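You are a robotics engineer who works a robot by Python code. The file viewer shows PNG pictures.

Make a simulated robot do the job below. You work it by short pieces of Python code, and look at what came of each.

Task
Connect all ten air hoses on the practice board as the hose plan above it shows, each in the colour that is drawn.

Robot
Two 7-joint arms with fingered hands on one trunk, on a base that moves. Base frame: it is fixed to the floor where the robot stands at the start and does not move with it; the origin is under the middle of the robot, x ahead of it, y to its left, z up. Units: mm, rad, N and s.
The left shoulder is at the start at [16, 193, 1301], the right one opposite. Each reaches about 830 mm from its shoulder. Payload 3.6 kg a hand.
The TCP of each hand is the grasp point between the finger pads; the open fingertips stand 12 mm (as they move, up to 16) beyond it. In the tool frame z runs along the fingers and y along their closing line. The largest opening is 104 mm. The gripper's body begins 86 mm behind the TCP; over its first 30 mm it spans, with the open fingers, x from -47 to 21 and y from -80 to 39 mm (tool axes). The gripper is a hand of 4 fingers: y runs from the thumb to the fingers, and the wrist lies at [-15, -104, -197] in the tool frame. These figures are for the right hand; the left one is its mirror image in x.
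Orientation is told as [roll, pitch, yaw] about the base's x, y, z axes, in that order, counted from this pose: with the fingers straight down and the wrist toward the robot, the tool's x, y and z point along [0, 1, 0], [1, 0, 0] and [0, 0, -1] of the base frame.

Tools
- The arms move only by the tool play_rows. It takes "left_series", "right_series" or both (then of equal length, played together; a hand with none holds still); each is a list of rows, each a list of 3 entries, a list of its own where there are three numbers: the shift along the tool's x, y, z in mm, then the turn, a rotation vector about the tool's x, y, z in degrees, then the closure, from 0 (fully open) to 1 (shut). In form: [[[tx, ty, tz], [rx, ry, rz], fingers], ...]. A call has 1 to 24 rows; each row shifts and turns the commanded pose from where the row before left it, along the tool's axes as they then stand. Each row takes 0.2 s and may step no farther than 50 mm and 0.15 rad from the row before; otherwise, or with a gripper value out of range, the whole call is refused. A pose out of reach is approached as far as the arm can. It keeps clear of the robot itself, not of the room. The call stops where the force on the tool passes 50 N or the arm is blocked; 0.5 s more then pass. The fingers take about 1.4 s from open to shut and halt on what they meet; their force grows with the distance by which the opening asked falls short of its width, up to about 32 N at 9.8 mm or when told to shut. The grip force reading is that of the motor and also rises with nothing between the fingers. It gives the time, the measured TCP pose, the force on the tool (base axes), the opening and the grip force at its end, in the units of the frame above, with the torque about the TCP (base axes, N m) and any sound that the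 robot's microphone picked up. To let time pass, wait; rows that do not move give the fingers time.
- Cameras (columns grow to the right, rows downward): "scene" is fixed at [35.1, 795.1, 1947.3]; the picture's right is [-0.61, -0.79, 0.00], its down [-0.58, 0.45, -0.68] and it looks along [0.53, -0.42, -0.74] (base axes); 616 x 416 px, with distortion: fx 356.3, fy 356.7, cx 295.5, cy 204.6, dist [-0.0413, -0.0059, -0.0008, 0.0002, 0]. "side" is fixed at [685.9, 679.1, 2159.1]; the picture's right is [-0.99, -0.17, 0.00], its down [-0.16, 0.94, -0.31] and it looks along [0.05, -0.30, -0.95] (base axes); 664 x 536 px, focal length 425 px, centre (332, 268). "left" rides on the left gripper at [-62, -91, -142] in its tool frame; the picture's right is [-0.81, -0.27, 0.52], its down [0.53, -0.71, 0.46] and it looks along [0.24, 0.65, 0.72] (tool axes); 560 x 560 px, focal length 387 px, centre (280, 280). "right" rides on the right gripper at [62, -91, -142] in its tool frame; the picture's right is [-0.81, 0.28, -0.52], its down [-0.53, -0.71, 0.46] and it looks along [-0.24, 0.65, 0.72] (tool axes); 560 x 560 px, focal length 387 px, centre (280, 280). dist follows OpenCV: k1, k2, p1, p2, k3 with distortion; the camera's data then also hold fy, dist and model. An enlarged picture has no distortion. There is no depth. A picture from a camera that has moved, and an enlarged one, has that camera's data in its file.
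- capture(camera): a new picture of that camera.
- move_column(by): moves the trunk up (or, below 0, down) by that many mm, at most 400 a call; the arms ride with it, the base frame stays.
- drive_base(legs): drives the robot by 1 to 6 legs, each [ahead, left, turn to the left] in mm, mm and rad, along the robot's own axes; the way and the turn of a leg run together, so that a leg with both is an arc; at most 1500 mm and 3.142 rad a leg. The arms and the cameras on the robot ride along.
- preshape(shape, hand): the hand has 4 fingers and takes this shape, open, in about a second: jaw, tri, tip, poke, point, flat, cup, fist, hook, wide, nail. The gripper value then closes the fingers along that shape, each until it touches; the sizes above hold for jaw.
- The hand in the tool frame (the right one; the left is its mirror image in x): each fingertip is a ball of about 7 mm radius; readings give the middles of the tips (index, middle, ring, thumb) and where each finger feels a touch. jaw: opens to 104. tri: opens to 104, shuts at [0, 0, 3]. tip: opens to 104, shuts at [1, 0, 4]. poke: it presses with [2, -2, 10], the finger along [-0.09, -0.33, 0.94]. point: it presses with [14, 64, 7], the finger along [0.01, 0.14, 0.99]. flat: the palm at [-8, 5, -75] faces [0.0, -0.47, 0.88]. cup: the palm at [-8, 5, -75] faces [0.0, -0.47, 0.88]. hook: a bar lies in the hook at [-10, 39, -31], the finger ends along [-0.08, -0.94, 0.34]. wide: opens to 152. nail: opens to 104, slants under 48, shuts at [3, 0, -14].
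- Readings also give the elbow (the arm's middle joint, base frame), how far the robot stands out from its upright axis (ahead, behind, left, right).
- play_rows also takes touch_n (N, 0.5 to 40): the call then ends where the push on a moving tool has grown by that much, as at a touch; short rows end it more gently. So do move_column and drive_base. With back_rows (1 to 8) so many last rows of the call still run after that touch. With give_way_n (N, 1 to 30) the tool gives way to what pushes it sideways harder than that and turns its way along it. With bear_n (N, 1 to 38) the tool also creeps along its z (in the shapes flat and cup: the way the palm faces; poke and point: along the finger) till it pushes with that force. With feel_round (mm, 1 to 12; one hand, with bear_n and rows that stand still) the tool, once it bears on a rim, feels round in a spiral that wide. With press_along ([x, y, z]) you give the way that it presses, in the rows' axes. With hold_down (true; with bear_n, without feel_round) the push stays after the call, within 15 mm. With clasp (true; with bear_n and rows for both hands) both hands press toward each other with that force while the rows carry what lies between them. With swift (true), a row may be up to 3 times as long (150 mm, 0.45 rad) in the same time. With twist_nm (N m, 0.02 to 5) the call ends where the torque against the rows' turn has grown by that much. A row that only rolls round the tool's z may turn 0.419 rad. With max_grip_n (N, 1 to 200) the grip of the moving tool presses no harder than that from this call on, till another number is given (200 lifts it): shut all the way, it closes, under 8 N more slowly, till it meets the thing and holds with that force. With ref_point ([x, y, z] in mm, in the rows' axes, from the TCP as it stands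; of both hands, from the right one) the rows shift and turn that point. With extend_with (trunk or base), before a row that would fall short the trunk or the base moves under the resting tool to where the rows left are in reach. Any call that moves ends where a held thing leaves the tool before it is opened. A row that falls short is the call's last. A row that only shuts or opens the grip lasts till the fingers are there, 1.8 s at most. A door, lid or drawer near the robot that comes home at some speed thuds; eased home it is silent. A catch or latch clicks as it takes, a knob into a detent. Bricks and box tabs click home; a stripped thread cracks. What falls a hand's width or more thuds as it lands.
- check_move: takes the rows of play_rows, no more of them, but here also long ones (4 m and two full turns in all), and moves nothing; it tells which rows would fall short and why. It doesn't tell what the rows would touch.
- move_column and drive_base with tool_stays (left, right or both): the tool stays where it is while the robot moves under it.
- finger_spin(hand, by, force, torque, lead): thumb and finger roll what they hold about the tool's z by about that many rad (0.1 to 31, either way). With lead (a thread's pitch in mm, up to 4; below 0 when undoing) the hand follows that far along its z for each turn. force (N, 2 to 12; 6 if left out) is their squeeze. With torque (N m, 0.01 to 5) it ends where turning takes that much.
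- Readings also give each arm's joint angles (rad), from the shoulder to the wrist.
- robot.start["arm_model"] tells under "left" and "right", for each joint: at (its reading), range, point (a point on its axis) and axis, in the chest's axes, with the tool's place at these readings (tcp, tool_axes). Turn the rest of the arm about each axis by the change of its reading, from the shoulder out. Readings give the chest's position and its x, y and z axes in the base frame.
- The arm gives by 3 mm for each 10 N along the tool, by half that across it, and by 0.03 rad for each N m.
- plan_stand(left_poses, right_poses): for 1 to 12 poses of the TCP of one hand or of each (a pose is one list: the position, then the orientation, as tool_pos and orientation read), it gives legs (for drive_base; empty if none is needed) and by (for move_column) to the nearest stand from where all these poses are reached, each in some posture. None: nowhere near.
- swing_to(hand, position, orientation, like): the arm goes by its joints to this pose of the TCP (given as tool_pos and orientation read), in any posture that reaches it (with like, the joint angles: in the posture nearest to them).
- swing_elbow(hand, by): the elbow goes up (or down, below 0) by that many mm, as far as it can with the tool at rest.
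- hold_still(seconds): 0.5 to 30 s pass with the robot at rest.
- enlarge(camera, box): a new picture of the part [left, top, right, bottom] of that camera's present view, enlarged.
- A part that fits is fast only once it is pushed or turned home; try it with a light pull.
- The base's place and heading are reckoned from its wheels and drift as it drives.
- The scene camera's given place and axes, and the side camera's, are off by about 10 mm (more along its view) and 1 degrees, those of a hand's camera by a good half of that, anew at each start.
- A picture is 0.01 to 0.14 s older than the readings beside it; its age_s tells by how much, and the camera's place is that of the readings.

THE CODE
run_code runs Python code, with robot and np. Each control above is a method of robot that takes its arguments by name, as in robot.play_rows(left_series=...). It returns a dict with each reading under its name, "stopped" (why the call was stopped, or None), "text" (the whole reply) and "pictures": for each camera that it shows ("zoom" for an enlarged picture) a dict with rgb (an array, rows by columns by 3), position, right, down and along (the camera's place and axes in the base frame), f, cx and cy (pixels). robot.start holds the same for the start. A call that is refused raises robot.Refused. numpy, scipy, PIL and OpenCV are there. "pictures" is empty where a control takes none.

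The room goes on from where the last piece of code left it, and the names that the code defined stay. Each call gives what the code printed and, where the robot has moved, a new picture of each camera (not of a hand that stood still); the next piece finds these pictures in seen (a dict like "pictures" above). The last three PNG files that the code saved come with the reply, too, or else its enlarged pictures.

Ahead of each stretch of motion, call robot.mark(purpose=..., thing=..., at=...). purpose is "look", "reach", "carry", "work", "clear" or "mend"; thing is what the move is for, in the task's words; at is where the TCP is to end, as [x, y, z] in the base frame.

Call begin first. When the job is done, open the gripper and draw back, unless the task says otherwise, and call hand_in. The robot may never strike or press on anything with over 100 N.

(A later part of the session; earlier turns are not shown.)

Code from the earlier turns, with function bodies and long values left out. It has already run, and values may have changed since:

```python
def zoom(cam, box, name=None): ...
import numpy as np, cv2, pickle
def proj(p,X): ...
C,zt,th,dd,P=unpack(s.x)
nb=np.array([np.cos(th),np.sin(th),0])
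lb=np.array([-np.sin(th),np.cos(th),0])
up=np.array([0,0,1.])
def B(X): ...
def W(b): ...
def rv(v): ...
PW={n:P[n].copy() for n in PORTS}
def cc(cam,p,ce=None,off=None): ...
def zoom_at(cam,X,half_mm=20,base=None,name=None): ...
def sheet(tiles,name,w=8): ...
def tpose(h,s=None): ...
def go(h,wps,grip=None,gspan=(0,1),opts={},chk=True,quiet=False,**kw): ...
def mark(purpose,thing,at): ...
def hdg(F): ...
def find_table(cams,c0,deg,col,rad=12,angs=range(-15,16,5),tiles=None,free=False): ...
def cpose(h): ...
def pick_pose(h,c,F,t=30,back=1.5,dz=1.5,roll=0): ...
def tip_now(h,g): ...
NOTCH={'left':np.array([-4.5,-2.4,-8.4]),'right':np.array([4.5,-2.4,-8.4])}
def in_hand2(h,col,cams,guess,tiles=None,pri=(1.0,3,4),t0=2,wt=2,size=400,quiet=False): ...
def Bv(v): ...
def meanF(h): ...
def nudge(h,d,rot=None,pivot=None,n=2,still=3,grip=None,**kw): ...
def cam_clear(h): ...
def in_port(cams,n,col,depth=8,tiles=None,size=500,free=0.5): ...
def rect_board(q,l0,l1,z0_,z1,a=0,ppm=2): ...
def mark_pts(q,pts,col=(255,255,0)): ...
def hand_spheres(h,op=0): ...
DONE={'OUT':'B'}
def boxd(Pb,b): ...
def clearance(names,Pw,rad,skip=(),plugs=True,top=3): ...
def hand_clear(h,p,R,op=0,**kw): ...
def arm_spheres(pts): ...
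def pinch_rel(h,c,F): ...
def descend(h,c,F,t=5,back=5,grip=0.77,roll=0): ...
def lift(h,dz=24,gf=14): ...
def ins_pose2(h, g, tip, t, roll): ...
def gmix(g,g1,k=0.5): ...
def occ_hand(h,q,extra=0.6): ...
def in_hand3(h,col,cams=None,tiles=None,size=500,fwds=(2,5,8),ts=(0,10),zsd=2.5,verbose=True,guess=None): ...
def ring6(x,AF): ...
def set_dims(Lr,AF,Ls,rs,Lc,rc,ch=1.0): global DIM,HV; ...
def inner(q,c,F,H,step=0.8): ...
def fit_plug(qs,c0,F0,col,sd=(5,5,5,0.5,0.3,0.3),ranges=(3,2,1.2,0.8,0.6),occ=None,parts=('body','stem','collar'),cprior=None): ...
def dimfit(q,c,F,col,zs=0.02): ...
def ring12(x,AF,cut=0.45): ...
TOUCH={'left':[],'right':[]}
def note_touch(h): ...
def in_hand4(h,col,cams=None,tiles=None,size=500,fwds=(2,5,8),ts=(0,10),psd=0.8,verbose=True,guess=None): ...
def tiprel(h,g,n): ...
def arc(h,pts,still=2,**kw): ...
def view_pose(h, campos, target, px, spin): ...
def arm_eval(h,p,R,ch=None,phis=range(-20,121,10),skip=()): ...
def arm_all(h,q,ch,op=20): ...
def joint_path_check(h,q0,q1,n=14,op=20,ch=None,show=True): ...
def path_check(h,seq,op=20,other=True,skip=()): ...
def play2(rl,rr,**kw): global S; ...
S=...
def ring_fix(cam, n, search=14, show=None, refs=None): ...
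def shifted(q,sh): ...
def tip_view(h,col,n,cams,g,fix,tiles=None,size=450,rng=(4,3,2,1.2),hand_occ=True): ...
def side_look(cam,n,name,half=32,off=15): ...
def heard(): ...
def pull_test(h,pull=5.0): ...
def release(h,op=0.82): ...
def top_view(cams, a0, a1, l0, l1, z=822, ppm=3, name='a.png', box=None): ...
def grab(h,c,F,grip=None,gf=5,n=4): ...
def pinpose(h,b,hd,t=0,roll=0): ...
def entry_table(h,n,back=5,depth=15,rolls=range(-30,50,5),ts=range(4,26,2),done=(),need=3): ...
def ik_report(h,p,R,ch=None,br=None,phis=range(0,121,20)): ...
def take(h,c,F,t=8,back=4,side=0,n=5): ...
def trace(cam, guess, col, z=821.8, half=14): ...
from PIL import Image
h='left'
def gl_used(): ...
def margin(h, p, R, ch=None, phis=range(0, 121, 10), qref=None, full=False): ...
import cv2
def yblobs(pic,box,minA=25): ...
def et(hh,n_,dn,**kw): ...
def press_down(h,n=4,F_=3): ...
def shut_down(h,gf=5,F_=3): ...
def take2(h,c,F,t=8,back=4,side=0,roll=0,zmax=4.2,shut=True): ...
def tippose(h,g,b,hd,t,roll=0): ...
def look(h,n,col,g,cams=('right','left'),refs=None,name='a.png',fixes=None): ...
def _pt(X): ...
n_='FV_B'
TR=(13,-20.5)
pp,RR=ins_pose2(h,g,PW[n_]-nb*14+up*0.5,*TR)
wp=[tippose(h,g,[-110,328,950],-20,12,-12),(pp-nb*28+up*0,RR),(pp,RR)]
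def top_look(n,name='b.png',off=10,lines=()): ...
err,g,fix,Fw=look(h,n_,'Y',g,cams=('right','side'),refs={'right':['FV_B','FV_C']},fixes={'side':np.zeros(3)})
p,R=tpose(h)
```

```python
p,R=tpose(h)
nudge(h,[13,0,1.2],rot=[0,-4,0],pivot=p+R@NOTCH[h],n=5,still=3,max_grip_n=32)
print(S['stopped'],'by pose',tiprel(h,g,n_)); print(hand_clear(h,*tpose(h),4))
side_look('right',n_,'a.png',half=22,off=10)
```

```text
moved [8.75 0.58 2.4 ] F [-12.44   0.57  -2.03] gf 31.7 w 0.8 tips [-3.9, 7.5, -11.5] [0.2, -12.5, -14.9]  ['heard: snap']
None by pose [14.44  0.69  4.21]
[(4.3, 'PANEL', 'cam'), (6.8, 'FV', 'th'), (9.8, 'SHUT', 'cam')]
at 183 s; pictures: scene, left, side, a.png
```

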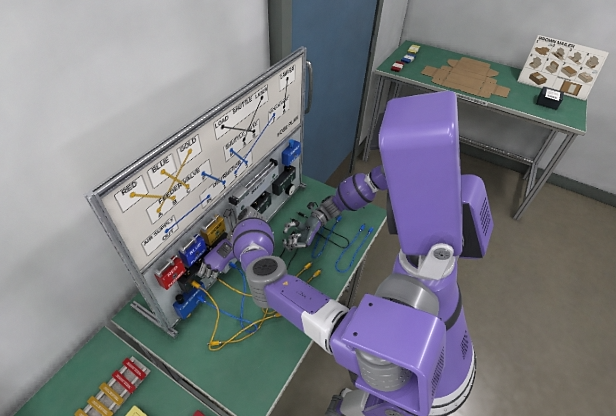

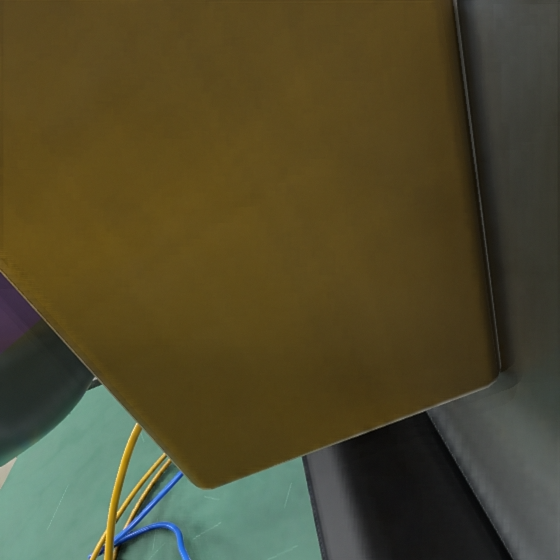

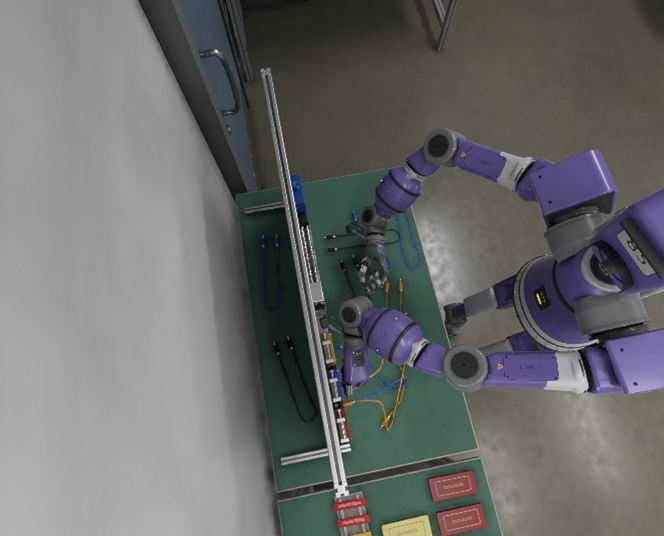

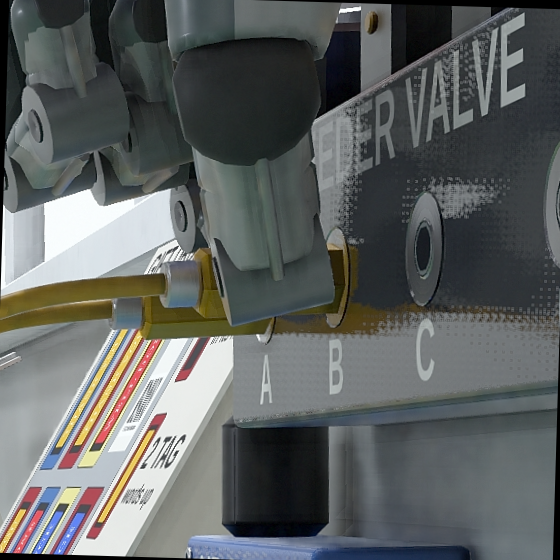

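```python
pull_test(h)
DONE['FV_B']=1
side_look('right',n_,'a.png',half=22,off=10)
tl=[]
c1,F1=find_table(['side'],W([-263,72,zt]),-103,'Y',tiles=tl,rad=14)
c2,F2=find_table(['side'],W([-216,70,zt]),-103,'Y',tiles=tl,rad=14)
sheet(tl,'b.png',3)
pk,Rk=pick_pose(h,c1,F1,t=12,back=4.5,roll=-3)
print(margin(h,pk,Rk))
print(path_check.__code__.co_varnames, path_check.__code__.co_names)
print(path_check(h,[(pk+up*100,Rk),(pk+up*24,Rk),(pk,Rk)],op=20))
hs=hand_spheres('right',16); p,R=tpose('right')
for nm_,P_,r_ in zip(*hs):
    if nm_ in('cam','wrist','flange','palm','thb','iPIP','rPIP','th'): print(nm_,np.round(B(p+R@np.array(P_))),r_,end='; ')
```

```text
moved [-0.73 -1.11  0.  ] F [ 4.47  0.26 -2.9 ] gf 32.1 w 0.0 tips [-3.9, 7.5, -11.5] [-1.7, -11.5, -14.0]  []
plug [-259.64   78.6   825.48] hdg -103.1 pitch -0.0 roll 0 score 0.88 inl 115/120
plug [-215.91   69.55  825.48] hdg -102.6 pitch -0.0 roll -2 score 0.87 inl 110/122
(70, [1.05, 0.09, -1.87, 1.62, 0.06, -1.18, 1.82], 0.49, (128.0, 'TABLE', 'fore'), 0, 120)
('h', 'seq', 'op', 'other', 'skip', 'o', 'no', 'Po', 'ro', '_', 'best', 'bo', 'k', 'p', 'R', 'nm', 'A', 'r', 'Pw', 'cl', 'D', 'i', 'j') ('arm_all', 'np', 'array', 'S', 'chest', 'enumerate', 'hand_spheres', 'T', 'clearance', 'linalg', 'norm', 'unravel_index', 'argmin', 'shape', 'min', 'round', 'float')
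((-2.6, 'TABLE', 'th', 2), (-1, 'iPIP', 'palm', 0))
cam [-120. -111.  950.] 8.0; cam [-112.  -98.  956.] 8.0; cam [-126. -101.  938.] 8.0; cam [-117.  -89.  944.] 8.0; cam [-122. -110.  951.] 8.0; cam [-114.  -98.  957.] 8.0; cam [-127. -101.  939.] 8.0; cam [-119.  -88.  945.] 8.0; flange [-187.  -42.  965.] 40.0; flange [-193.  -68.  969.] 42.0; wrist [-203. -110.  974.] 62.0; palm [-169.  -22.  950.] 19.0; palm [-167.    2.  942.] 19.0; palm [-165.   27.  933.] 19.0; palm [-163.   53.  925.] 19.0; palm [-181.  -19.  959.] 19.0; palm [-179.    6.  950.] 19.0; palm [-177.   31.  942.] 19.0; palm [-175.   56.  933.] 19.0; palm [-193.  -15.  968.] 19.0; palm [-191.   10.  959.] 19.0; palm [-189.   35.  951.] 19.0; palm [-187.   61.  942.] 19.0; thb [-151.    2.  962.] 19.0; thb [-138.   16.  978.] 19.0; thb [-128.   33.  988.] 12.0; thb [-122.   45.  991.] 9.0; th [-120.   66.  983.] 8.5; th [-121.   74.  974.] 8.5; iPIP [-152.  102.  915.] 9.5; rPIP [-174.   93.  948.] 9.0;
at 184 s; pictures: scene, side, a.png, b.png
```

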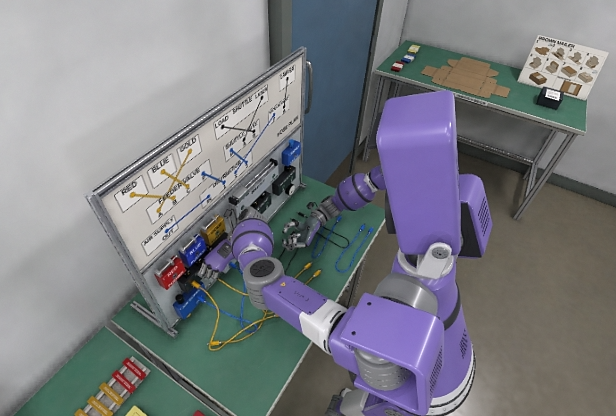

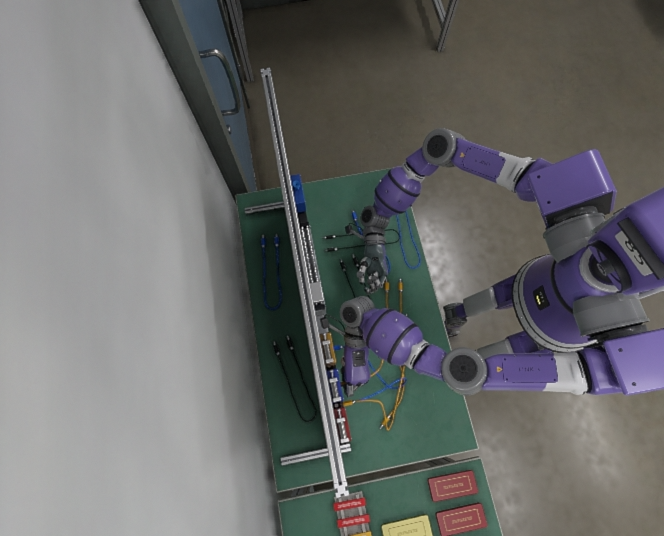

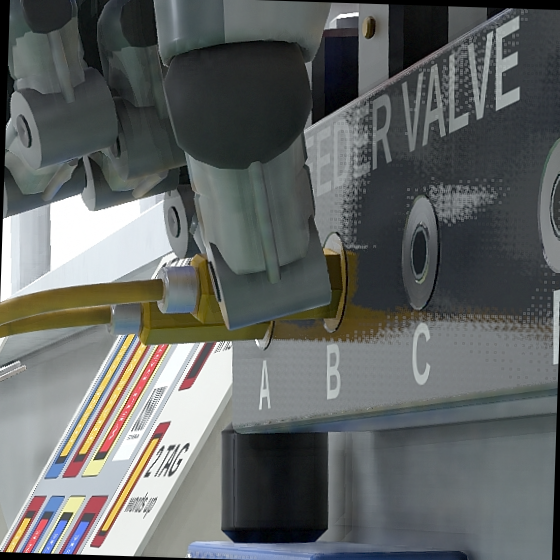

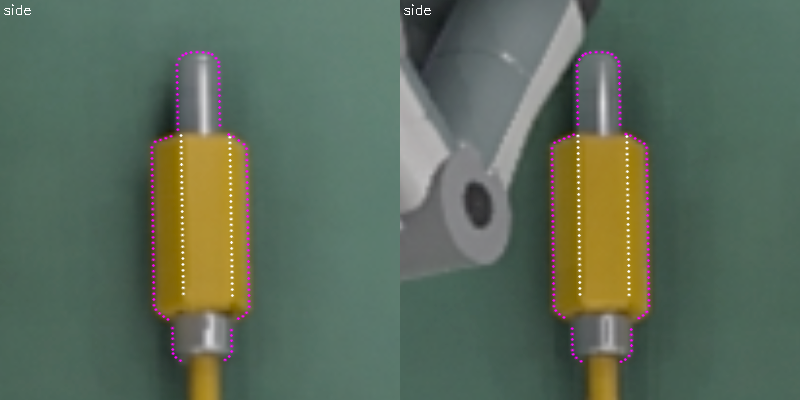

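```python
mark('clear','yellow hose',tpose(h)[0]-nb*60+up*50)
release(h)
pc_,Rc_=cpose(h)
wp=[(pc_-nb*26+up*2,Rc_),(pc_-nb*55+up*38-lb*8,Rc_),pinpose(h,[-190,270,1020],-40,12,-6),pinpose(h,[-262,190,960],-85,12,0)]
for w_ in wp: print(margin(h,*w_),hand_clear(h,*w_,20)[0],path_check(h,[w_],op=20)[1])
go(h,wp,grip=0.815)
top_view(['side'],-420,0,100,620,ppm=2.0,name='a.png')
zoom('scene',[150,230,330,390],'b.png')
```

```text
(120, [1.68, -0.08, -2.19, 1.0, 1.2, -1.83, 2.79], 0.18, (66.2, 'GOLD', 'fore'), 0, 120) (11.4, 'plugFV_B', 'th') (109, 'wrist', 'thIP', 0)
(120, [1.79, -0.04, -2.16, 1.24, 1.28, -1.92, 2.91], 0.09, (94.9, 'GOLD', 'fore'), 120, 120) (38.9, 'SHUT', 'cam') (129, 'wrist', 'thIP', 0)
(110, [1.85, 0.17, -2.05, 2.07, 1.01, -1.78, 2.89], 0.11, (216.1, 'PANEL', 'upper'), 0, 120) (137.4, 'plugFV_B', 'iPIP') (150, 'thIP', 'rPIP', 0)
(70, [1.19, 0.36, -1.68, 2.21, 0.28, -1.69, 1.94], 0.31, (233.7, 'BOXES', 'upper'), 0, 120) (131.5, 'TABLE', 'th') (97, 'iPIP', 'rPIP', 0)
left t 189.1 tcp [-260.19  188.73  946.  ] F(a,l,z) [ 0.13 -0.8  -0.2 ] w 19.3 gf 0.1 tips [-3.9, 16.7, -14.1] [-2.8, -17.2, -15.0] q [ 1.62  0.22 -2.07  2.2   0.5  -1.51  2.38] el [-261.  479. 1240.] stopped: None
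   | left joints allow a turn about the tool's z of: [6.283, -1.047]
   rows 15 err [ 2.  -0.3  0.8] [0.15 0.01 0.19]
at 189 s; pictures: scene, left, side, a.png, b.png
```

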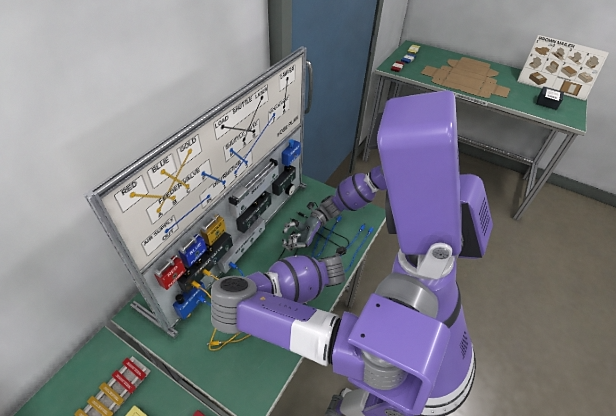

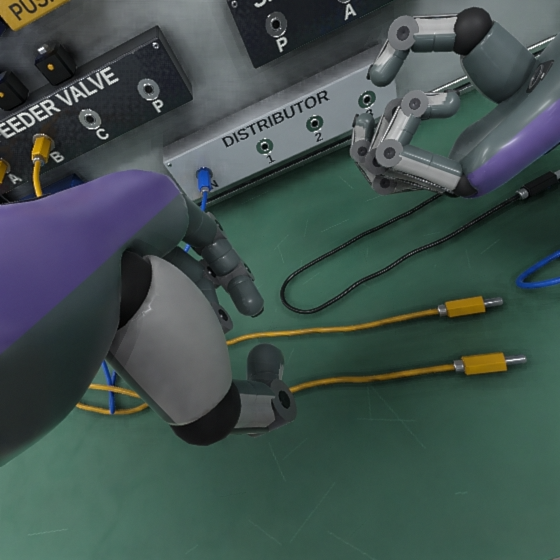

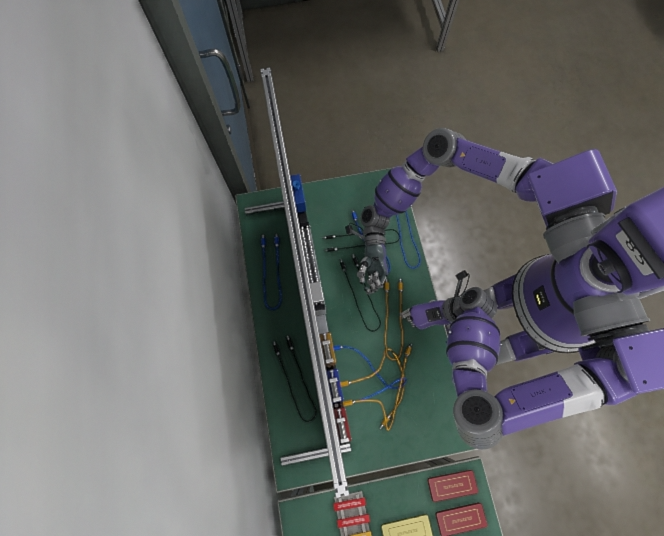

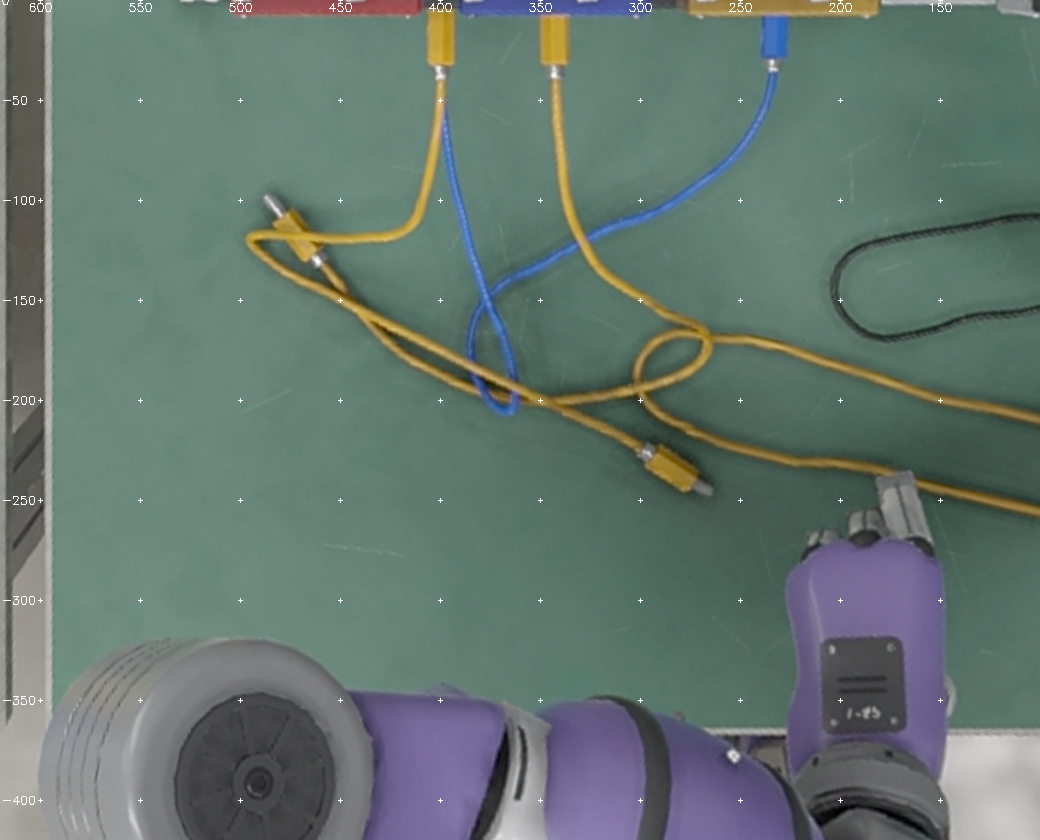

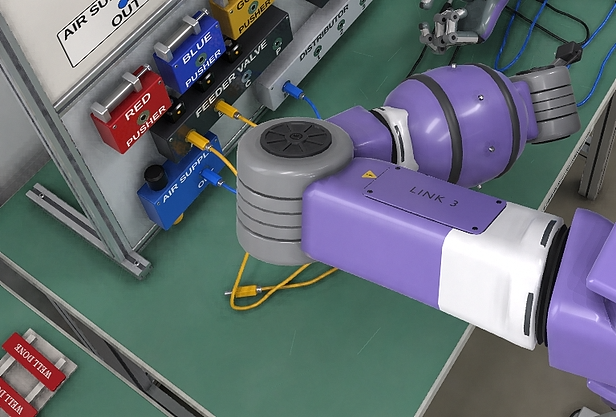

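```python
def save3(items,name='a.png'):
    ims=[]
    for cam,X,half in items:
        z_=zoom_at(cam,X,half); im=z_['rgb']
        if cam=='right': im=im[::-1,::-1]
        ims.append(cv2.resize(np.ascontiguousarray(im),(int(im.shape[1]*520/im.shape[0]),520)))
    Image.fromarray(np.hstack(ims)).save(name)
save3([('side',W([-195,360,850]),30),('right',W([-195,340,850]),90),('left',W([-210,330,850]),70)],'a.png')
save3([('side',W([-140,460,850]),30),('scene',W([-140,460,850]),50),('right',W([-140,460,880]),90)],'b.png')
```

```text
at 189 s; pictures: a.png, b.png
```

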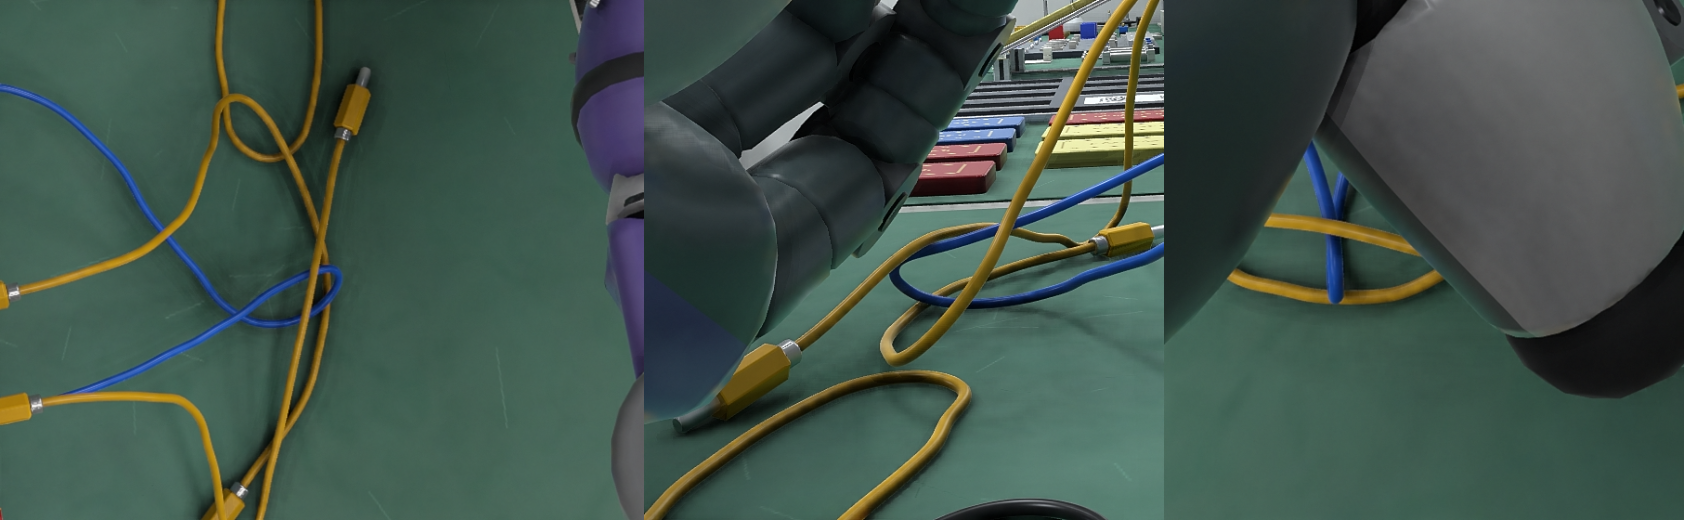

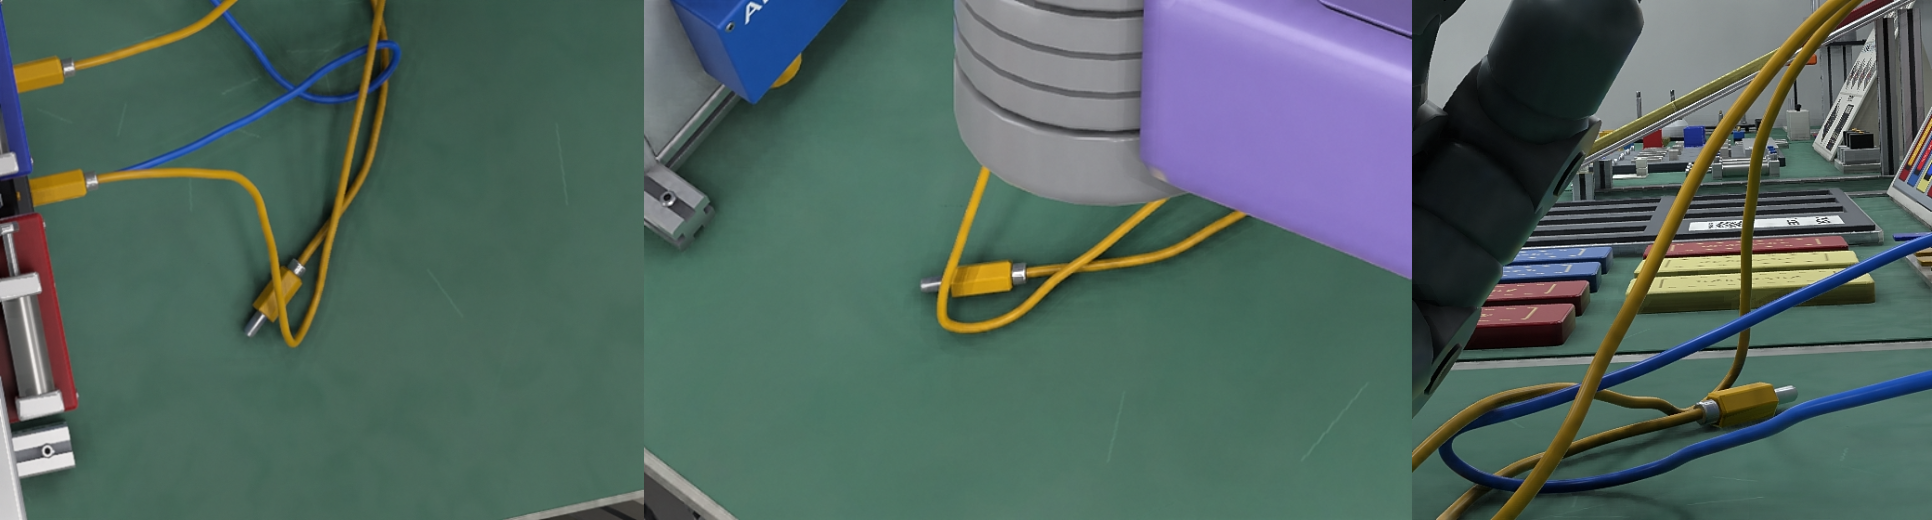

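```python
tl=[]
c1,F1=find_table(['left'],c1,hdg(F1),'Y',rad=6,angs=range(-6,7,3),tiles=tl)
pk,Rk=pick_pose(h,c1-F1[:,1]*3,F1,t=12,back=4.5,roll=-3)
wp=[pinpose(h,[-266,125,885],-100,12,-2),(pk+up*22,Rk)]
for w_ in wp+[(pk,Rk),(pk+up*40,Rk),(pk+up*60-nb*10,Rk),(pk+up*100-nb*25,Rk)]: print(np.round(B(w_[0])),margin(h,*w_)[2],path_check(h,[w_],op=20)[1])
```

```text
plug [-260.24   79.66  825.48] hdg -102.8 pitch -0.0 roll -3 score 0.94 inl 126/137
[-266.  125.  870.] 0.6 (45, 'iPIP', 'palm', 0)
[-261.   84.  834.] 0.5 (35, 'iMCP', 'palm', 0)
[-261.   84.  812.] 0.49 (48, 'iMCP', 'palm', 0)
[-261.   84.  852.] 0.51 (26, 'i', 'palm', 0)
[-271.   84.  872.] 0.51 (21, 'iPIP', 'palm', 0)
[-286.   84.  912.] 0.5 (23, 'iPIP', 'palm', 0)
at 189 s; pictures: 902_zoom.png
```

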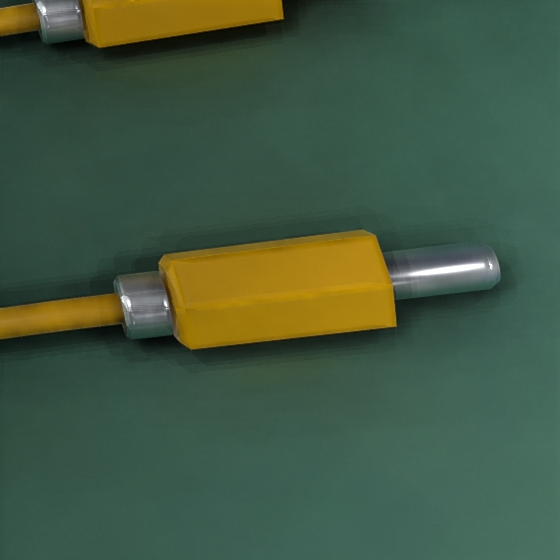

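```python
mark('reach','yellow hose',pk)
go(h,wp)
tl=[]
c1,F1=find_table(['left'],c1,hdg(F1),'Y',rad=5,angs=range(-6,7,3),tiles=tl)
print('pinch rel',pinch_rel(h,c1,F1))
TOUCH[h]=[]
ok=take2(h,c1,F1,t=12,back=4.5,side=-3,roll=-3,zmax=4.6)
zoom('left',[180,250,380,450],'a.png')
```

```text
left t 190.6 tcp [-261.81   80.92  836.6 ] F(a,l,z) [ 0.78 -0.19 -0.2 ] w 19.3 gf 0.0 tips [-3.9, 16.7, -14.1] [-2.8, -17.2, -15.0] q [ 1.25  0.02 -2.03  1.69  0.2  -1.22  2.01] el [-299.  421. 1134.] stopped: None
   | left joints allow a turn about the tool's z of: [3.142, -1.571]
   rows 5 err [ 0.8 -3.3  2.2] [0.04 0.31 0.12]
plug [-260.05   77.74  825.48] hdg -102.8 pitch 0.0 roll 4 score 0.53 inl 86/129
pinch rel [-2.96 -1.11 26.03]
low: pinch rel [-6.  -2.6  3.8] [-1.0, 0.6, 5.5] None
pressed: pinch rel [-7.4 -2.6  4.3] [-0.3   0.4   4.13] [None, None, None, [2.2, -19.9, -6.8]]
shut: pinch rel [-7.2 -2.4  4.5] w 8.1 gf 5.2 [-3.3, 10.6, -13.8] [-3.5, -13.4, -14.6] [[-2.8, 4.9, -10.4], None, None, [-2.4, -8.2, -12.1]]
at 195 s; pictures: scene, left, side, a.png
```

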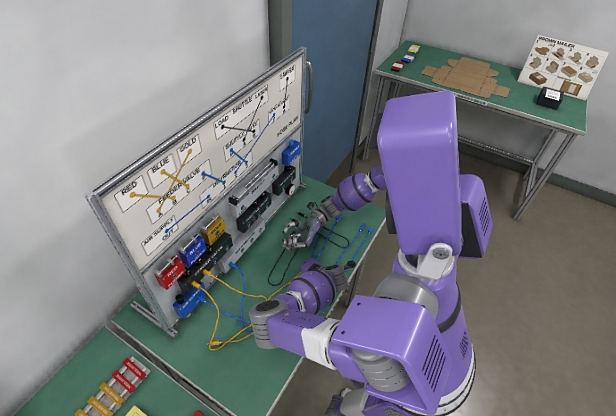

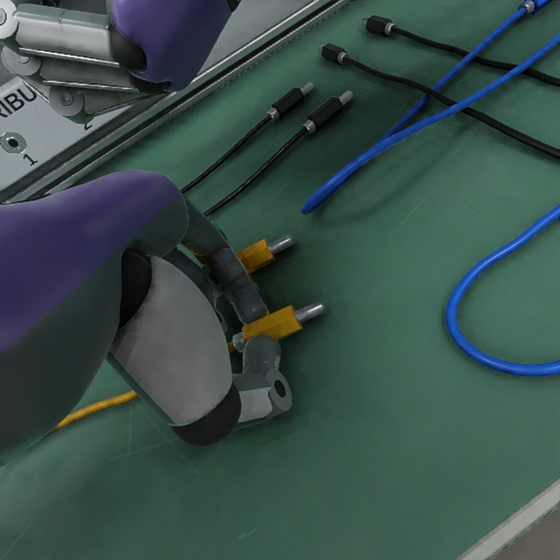

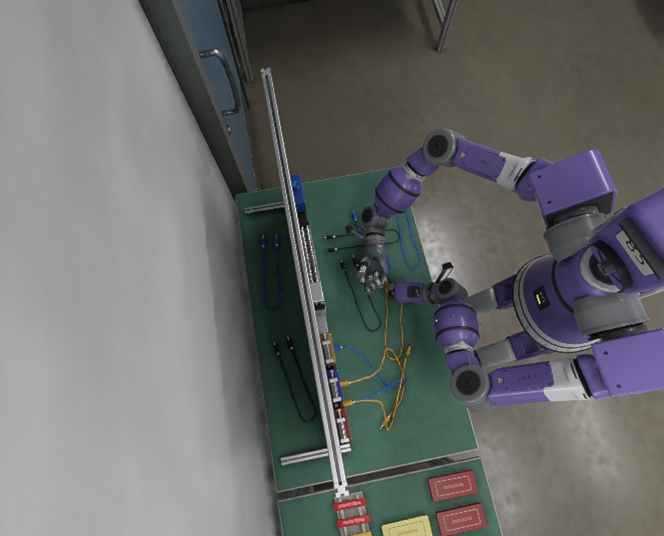

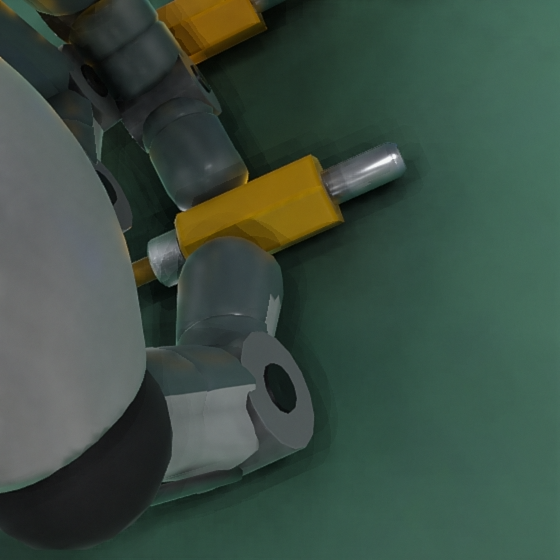

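```python
n_='FV_C'
mark('carry','yellow hose',PW[n_]-nb*15)
lift(h,dz=24,gf=14)
wp=[pinpose(h,[-288,100,920],-98,12,0),pinpose(h,[-265,150,1030],-70,12,0)]
for w_ in wp: print(margin(h,*w_),path_check(h,[w_],op=10)[1])
go(h,wp,ds=28)
TOUCH[h]=[];note_touch(h)
tl=[]
g=in_hand4(h,'Y',tiles=tl,fwds=(5,8,11))
sheet(tl,'a.png',3)
top_view(['side'],-420,0,0,520,ppm=2.0,name='b.png')
```

```text
left t 195.9 tcp [-261.03   85.32  838.3 ] F(a,l,z) [-0.81  0.41 -1.1 ] w 6.6 gf 6.2 tips [-4.4, 8.6, -14.2] [-3.5, -13.4, -14.6] q [ 1.2   0.06 -1.98  1.71  0.15 -1.24  1.95] el [-306.  435. 1122.] stopped: None
   | left_touch: [[-1.5, 3.8, -10.1], -, -, [-4.1, -7.5, -11.2]] | left joints allow a turn about the tool's z of: [3.142, -1.571]
(70, [1.18, 0.12, -1.8, 1.97, 0.25, -1.52, 1.88], 0.49, (216.7, 'TABLE', 'fore'), 0, 120) (35, 'iPIP', 'palm', 0)
(110, [1.9, -0.05, -1.99, 2.14, 0.95, -1.61, 2.7], 0.3, (218.5, 'PANEL', 'upper'), 0, 120) (92, 'wrist', 'upper', 0)
left t 198.2 tcp [-267.03  149.45 1013.9 ] F(a,l,z) [ 0.28 -0.1  -0.8 ] w 5.3 gf 6.0 tips [-4.8, 9.1, -13.2] [-3.5, -13.4, -14.6] q [ 1.38  0.07 -1.64  2.14  0.57 -2.01  2.29] el [-275.  429. 1178.] stopped: None
   | left_touch: [[-2.5, 3.5, -9.5], -, -, [-2.8, -7.0, -10.6]] | left joints allow a turn about the tool's z of: [3.84, -0.698]
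   rows 9 err [-1.9 -1.  -1.3] [ 0.11  0.09 -0.08]
in hand ['left'] seat [ -3.3   -1.75 -10.05] c [-11.05  -2.43  -8.46] tip [-35.83  -2.36  -5.09] tilt 7.7 yaw 0.2 | tip world [-257.66  116.66 1026.24] hdg -69.9 pitch 4.1 score 127 inl 110/171
    runners-up [(126, -0.0), (126, -0.0), (117, -0.1), (117, -0.2), (115, -0.2)]
at 200 s; pictures: scene, left, side, a.png, b.png
```

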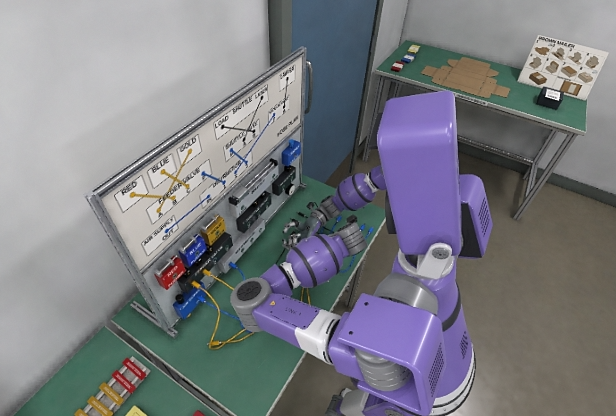

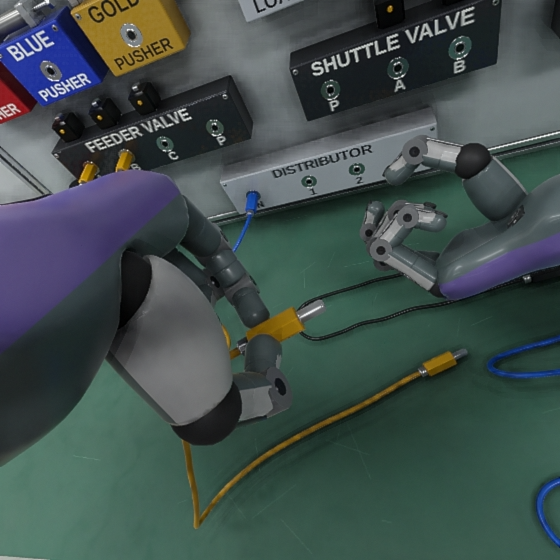

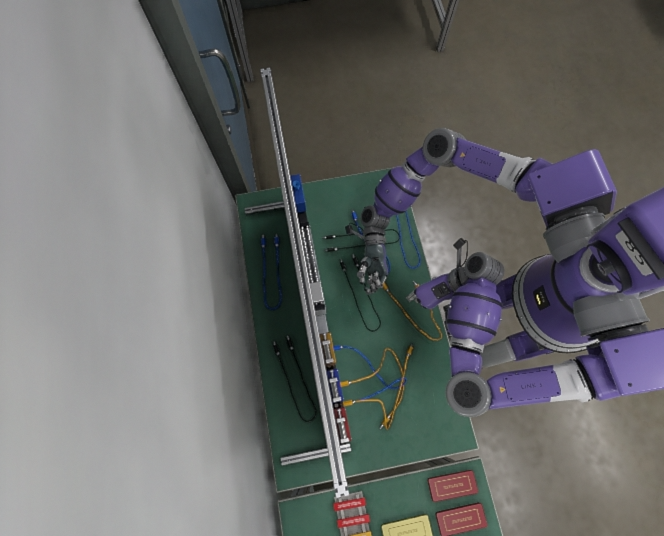

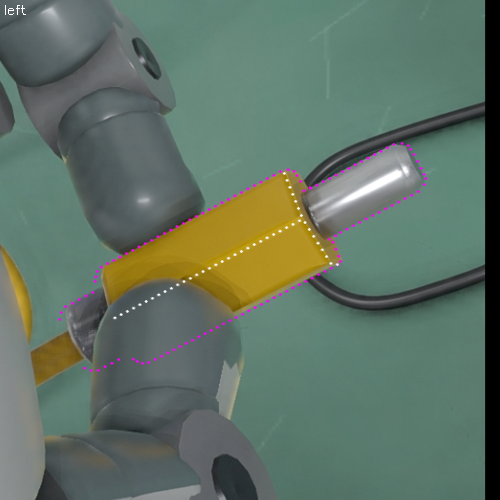

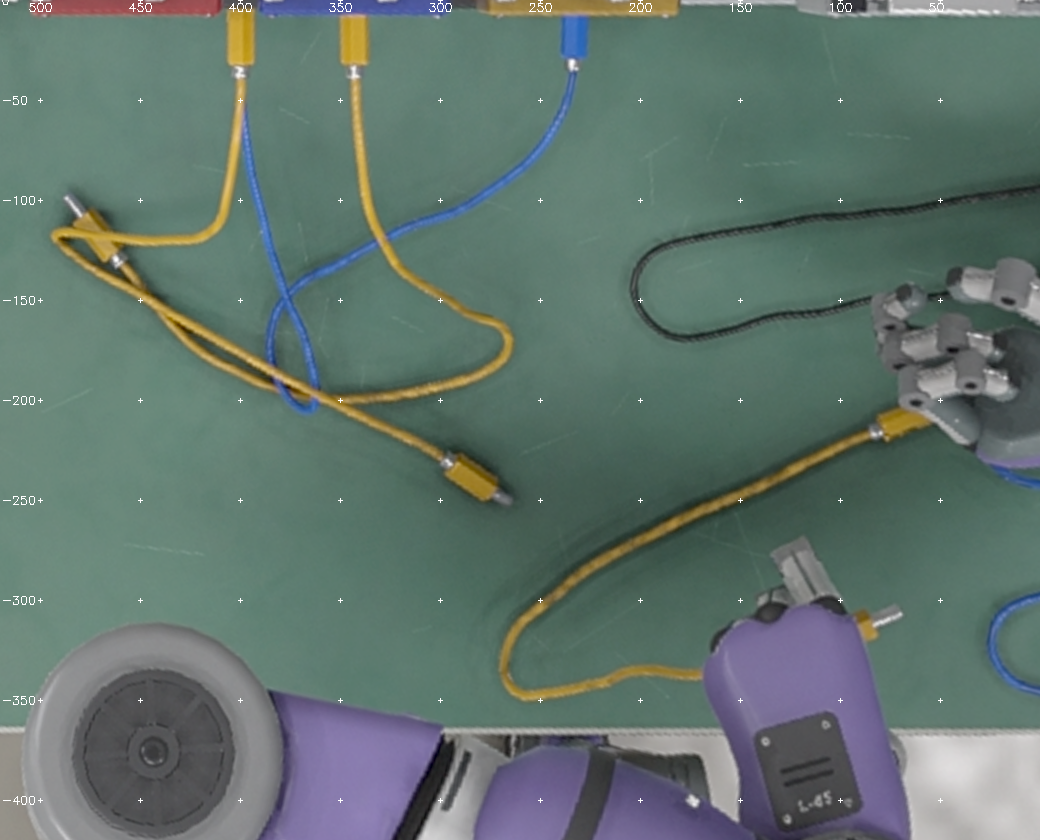

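```python
for ro in (-3,-1,0,1,3):
    pi_,Ri_=ins_pose2(h,g,PW[n_]+nb*16,14,ro); print(ro,hand_clear(h,pi_,Ri_,5))
TR=(12,0)
pp,RR=ins_pose2(h,g,PW[n_]-nb*14+up*2.5,*TR)
wp=[tippose(h,g,[-130,255,1005],-25,12,0),(pp-nb*28+up*3-lb*3,RR),(pp,RR)]
for w_ in wp: print(margin(h,*w_),hand_clear(h,*w_,8)[0],path_check(h,[w_],op=10)[1])
```

```text
-3 [(2.7, 'plugFV_B', 'i'), (2.9, 'SHUT', 'cam'), (8.5, 'PANEL', 'cam')]
-1 [(1.4, 'plugFV_B', 'i'), (8.4, 'SHUT', 'cam'), (8.5, 'PANEL', 'cam')]
0 [(0.7, 'plugFV_B', 'i'), (8.5, 'PANEL', 'cam'), (9.7, 'FV', 'th')]
1 [(0.1, 'plugFV_B', 'i'), (8.5, 'PANEL', 'cam'), (9.7, 'FV', 'th')]
3 [(-1.2, 'plugFV_B', 'i'), (7.4, 'GOLD', 'cam'), (8.5, 'PANEL', 'cam')]
(100, [1.71, 0.21, -1.89, 1.86, 1.05, -1.83, 2.89], 0.11, (200.2, 'GOLD', 'fore'), 90, 110) (112.9, 'plugFV_B', 'iPIP') (138, 'thIP', 'rPIP', 0)
(100, [1.64, 0.1, -1.86, 1.29, 1.15, -1.81, 2.87], 0.13, (94.0, 'GOLD', 'fore'), 80, 120) (39.2, 'SHUT', 'cam') (147, 'wrist', 'thIP', 0)
(100, [1.63, 0.06, -1.85, 1.14, 1.12, -1.77, 2.76], 0.24, (70.4, 'GOLD', 'fore'), 0, 120) (13.7, 'plugFV_B', 'i') (147, 'wrist', 'thIP', 0)
at 200 s; pictures: none, as the robot has not moved
```

```python
TR=(12,-1.5)
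pp,RR=ins_pose2(h,g,PW[n_]-nb*14+up*2.5-lb*1,*TR)
wp=[tippose(h,g,[-130,255,1005],-27,12,0),(pp-nb*28+up*3-lb*4,rv(up*np.radians(-5))@RR),(pp,RR)]
go(h,wp,ds=30)
TOUCH[h]=[]; note_touch(h)
err,g,fix,Fw=look(h,n_,'Y',g,cams=('right','side','left'),refs={'right':['FV_C','FV_P'],'left':['FV_C']},fixes={'side':np.zeros(3)})
side_look('right',n_,'b.png',half=25,off=12)
top_view(['side'],-420,0,0,520,ppm=2.0,name='c.png')
```

```text
left t 202.4 tcp [-47.01 302.18 964.9 ] F(a,l,z) [-0.87  0.54  1.  ] w 4.7 gf 5.8 tips [-6.9, 7.8, -14.8] [-3.5, -13.0, -13.5] q [ 1.45  0.05 -1.56  1.09  0.79 -1.92  2.63] el [-270.  425. 1197.] stopped: None
   | left_touch: [[-3.8, 2.7, -9.6], -, -, [-4.2, -8.1, -8.9]] | left joints allow a turn about the tool's z of: [2.618, -0.873]
   rows 11 err [ 0.6  1.1 -3.3] [ 0.07  0.35 -0.19]
ring fix right [('FV_C', 81), ('FV_P', 84)] [ 0.6   0.13 -0.2 ]
ring fix left [] [ 0. -0.  0.]
tip rel FV_C [-14.76   3.01  -2.43] hdg 4.9 pitch 6.9 score 229 inl 215/528 ['right', 'side', 'left']
at 203 s; pictures: scene, left, side, a.png, b.png, c.png
```

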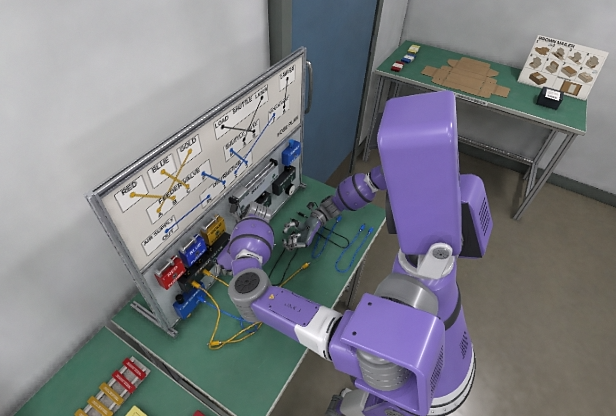

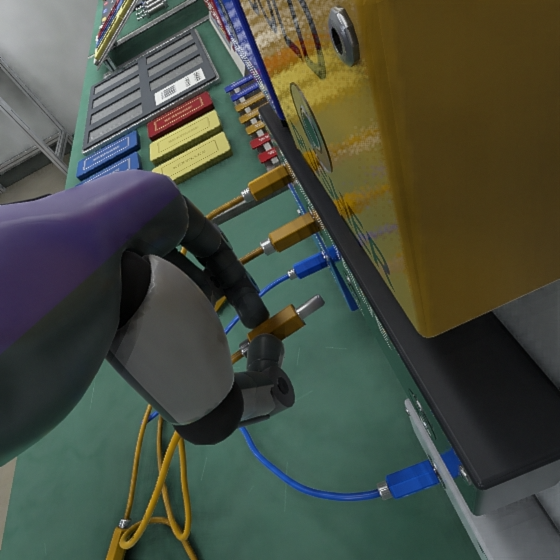

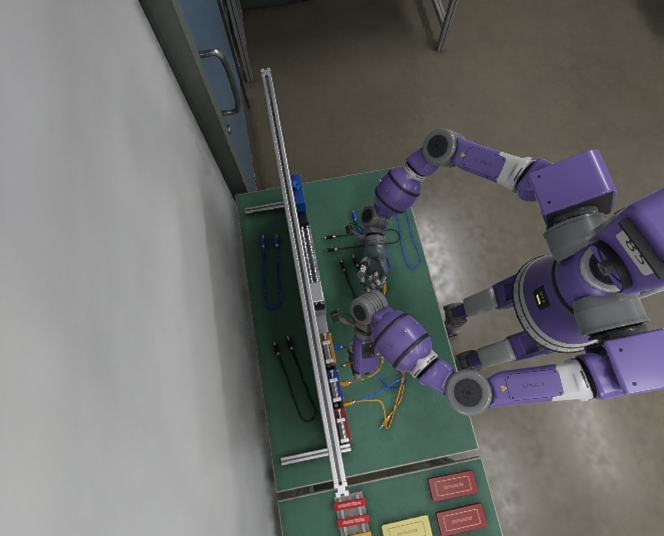

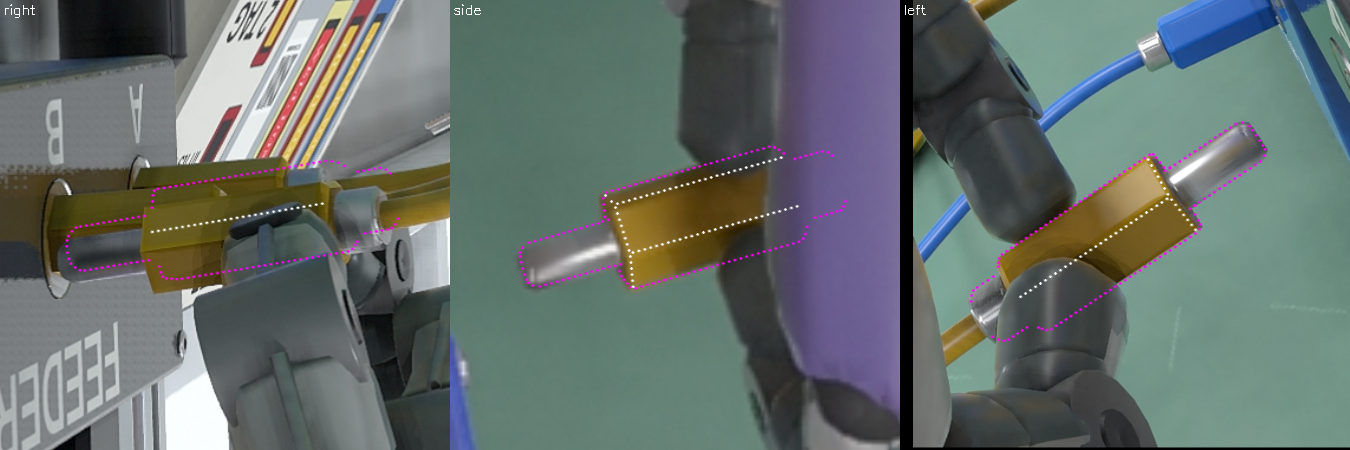

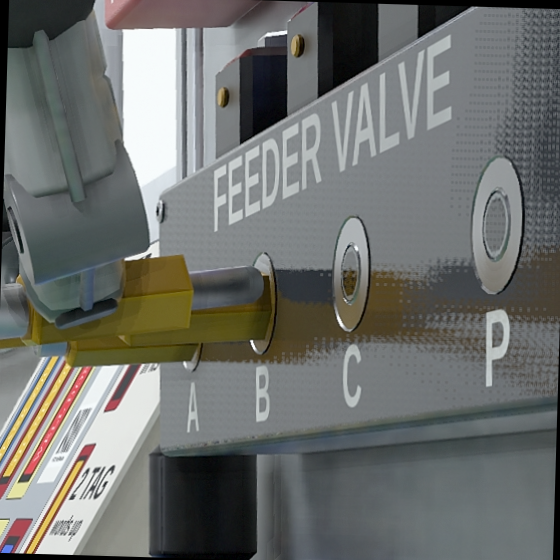

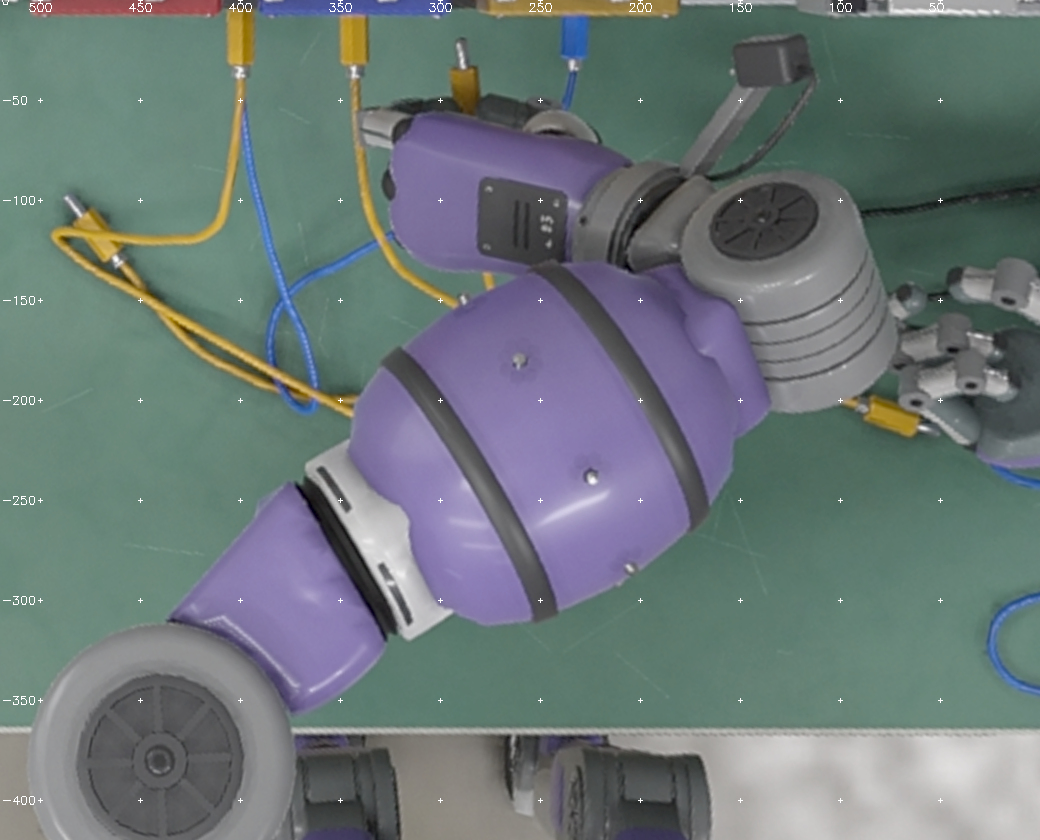

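```python
def rect_img(q,rgb,X0,e1,e2,r1,r2,ppm):
    xs=np.arange(r1[0]*ppm,r1[1]*ppm)/ppm; ys=np.arange(r2[0]*ppm,r2[1]*ppm)/ppm
    XX,YY=np.meshgrid(xs,ys)
    P=X0+XX[...,None]*e1+YY[...,None]*e2-np.array(q['position'])
    zc=P@np.array(q['along'])
    u=q['cx']+q['f']*(P@np.array(q['right']))/zc; v=q['cy']+q['f']*(P@np.array(q['down']))/zc
    return cv2.remap(rgb,u.astype(np.float32),v.astype(np.float32),cv2.INTER_CUBIC)
def metric(n,obs='right',dl=0,dz=0,fx=None,refs=None,name='b.png',top='side',ppm=14,a0=-45,a1=7,gain=1.0,topfix=None):
    X=PW[n]
    if fx is None: fx=ring_fix(obs,n,refs=refs or [n])
    out=[]
    for cam,e2,off,f_ in ((obs,-up,lb*dl,fx),(top,-lb,up*dz,topfix if topfix is not None else np.zeros(3))):
        if cam is None: continue
        z_=zoom_at(cam,X-nb*18,34); q=shifted(cc(cam,z_),f_)
        im=rect_img(q,z_['rgb'],X+off,nb,e2,(a0,a1),(-12,12),ppm)
        im=np.clip(255*(im/255.)**(0.7/gain),0,255).astype(np.uint8)
        P=lambda a,y:(int(round((a-a0)*ppm)),int(round((y+12)*ppm)))
        for a in range(a0,a1):
            for y in (-3,0,3):
                cv2.circle(im,P(a,y),1 if a%5 else 2,(255,0,255) if y else (0,255,255),-1)
            if a%5==0:
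                cv2.putText(im,str(a),(P(a,0)[0]-10,12),0,0.4,(255,255,255),1)
                for y in (-6,6): cv2.circle(im,P(a,y),2,(0,255,0),-1)
        cv2.putText(im,cam+(' up=+z' if cam==obs else ' up=+l'),(2,24*ppm-6),0,0.5,(255,255,255),1)
        out.append(im)
    Image.fromarray(np.vstack(out)).save(name)
    return fx
chk_=proj(cc('side',zoom_at('side',PW[n_],20)),PW[n_]); print(chk_)
metric(n_,dl=3,dz=-1,fx=fix['right'],name='a.png',ppm=18)
```

```text
[334.98 269.93]
at 203 s; pictures: a.png
```

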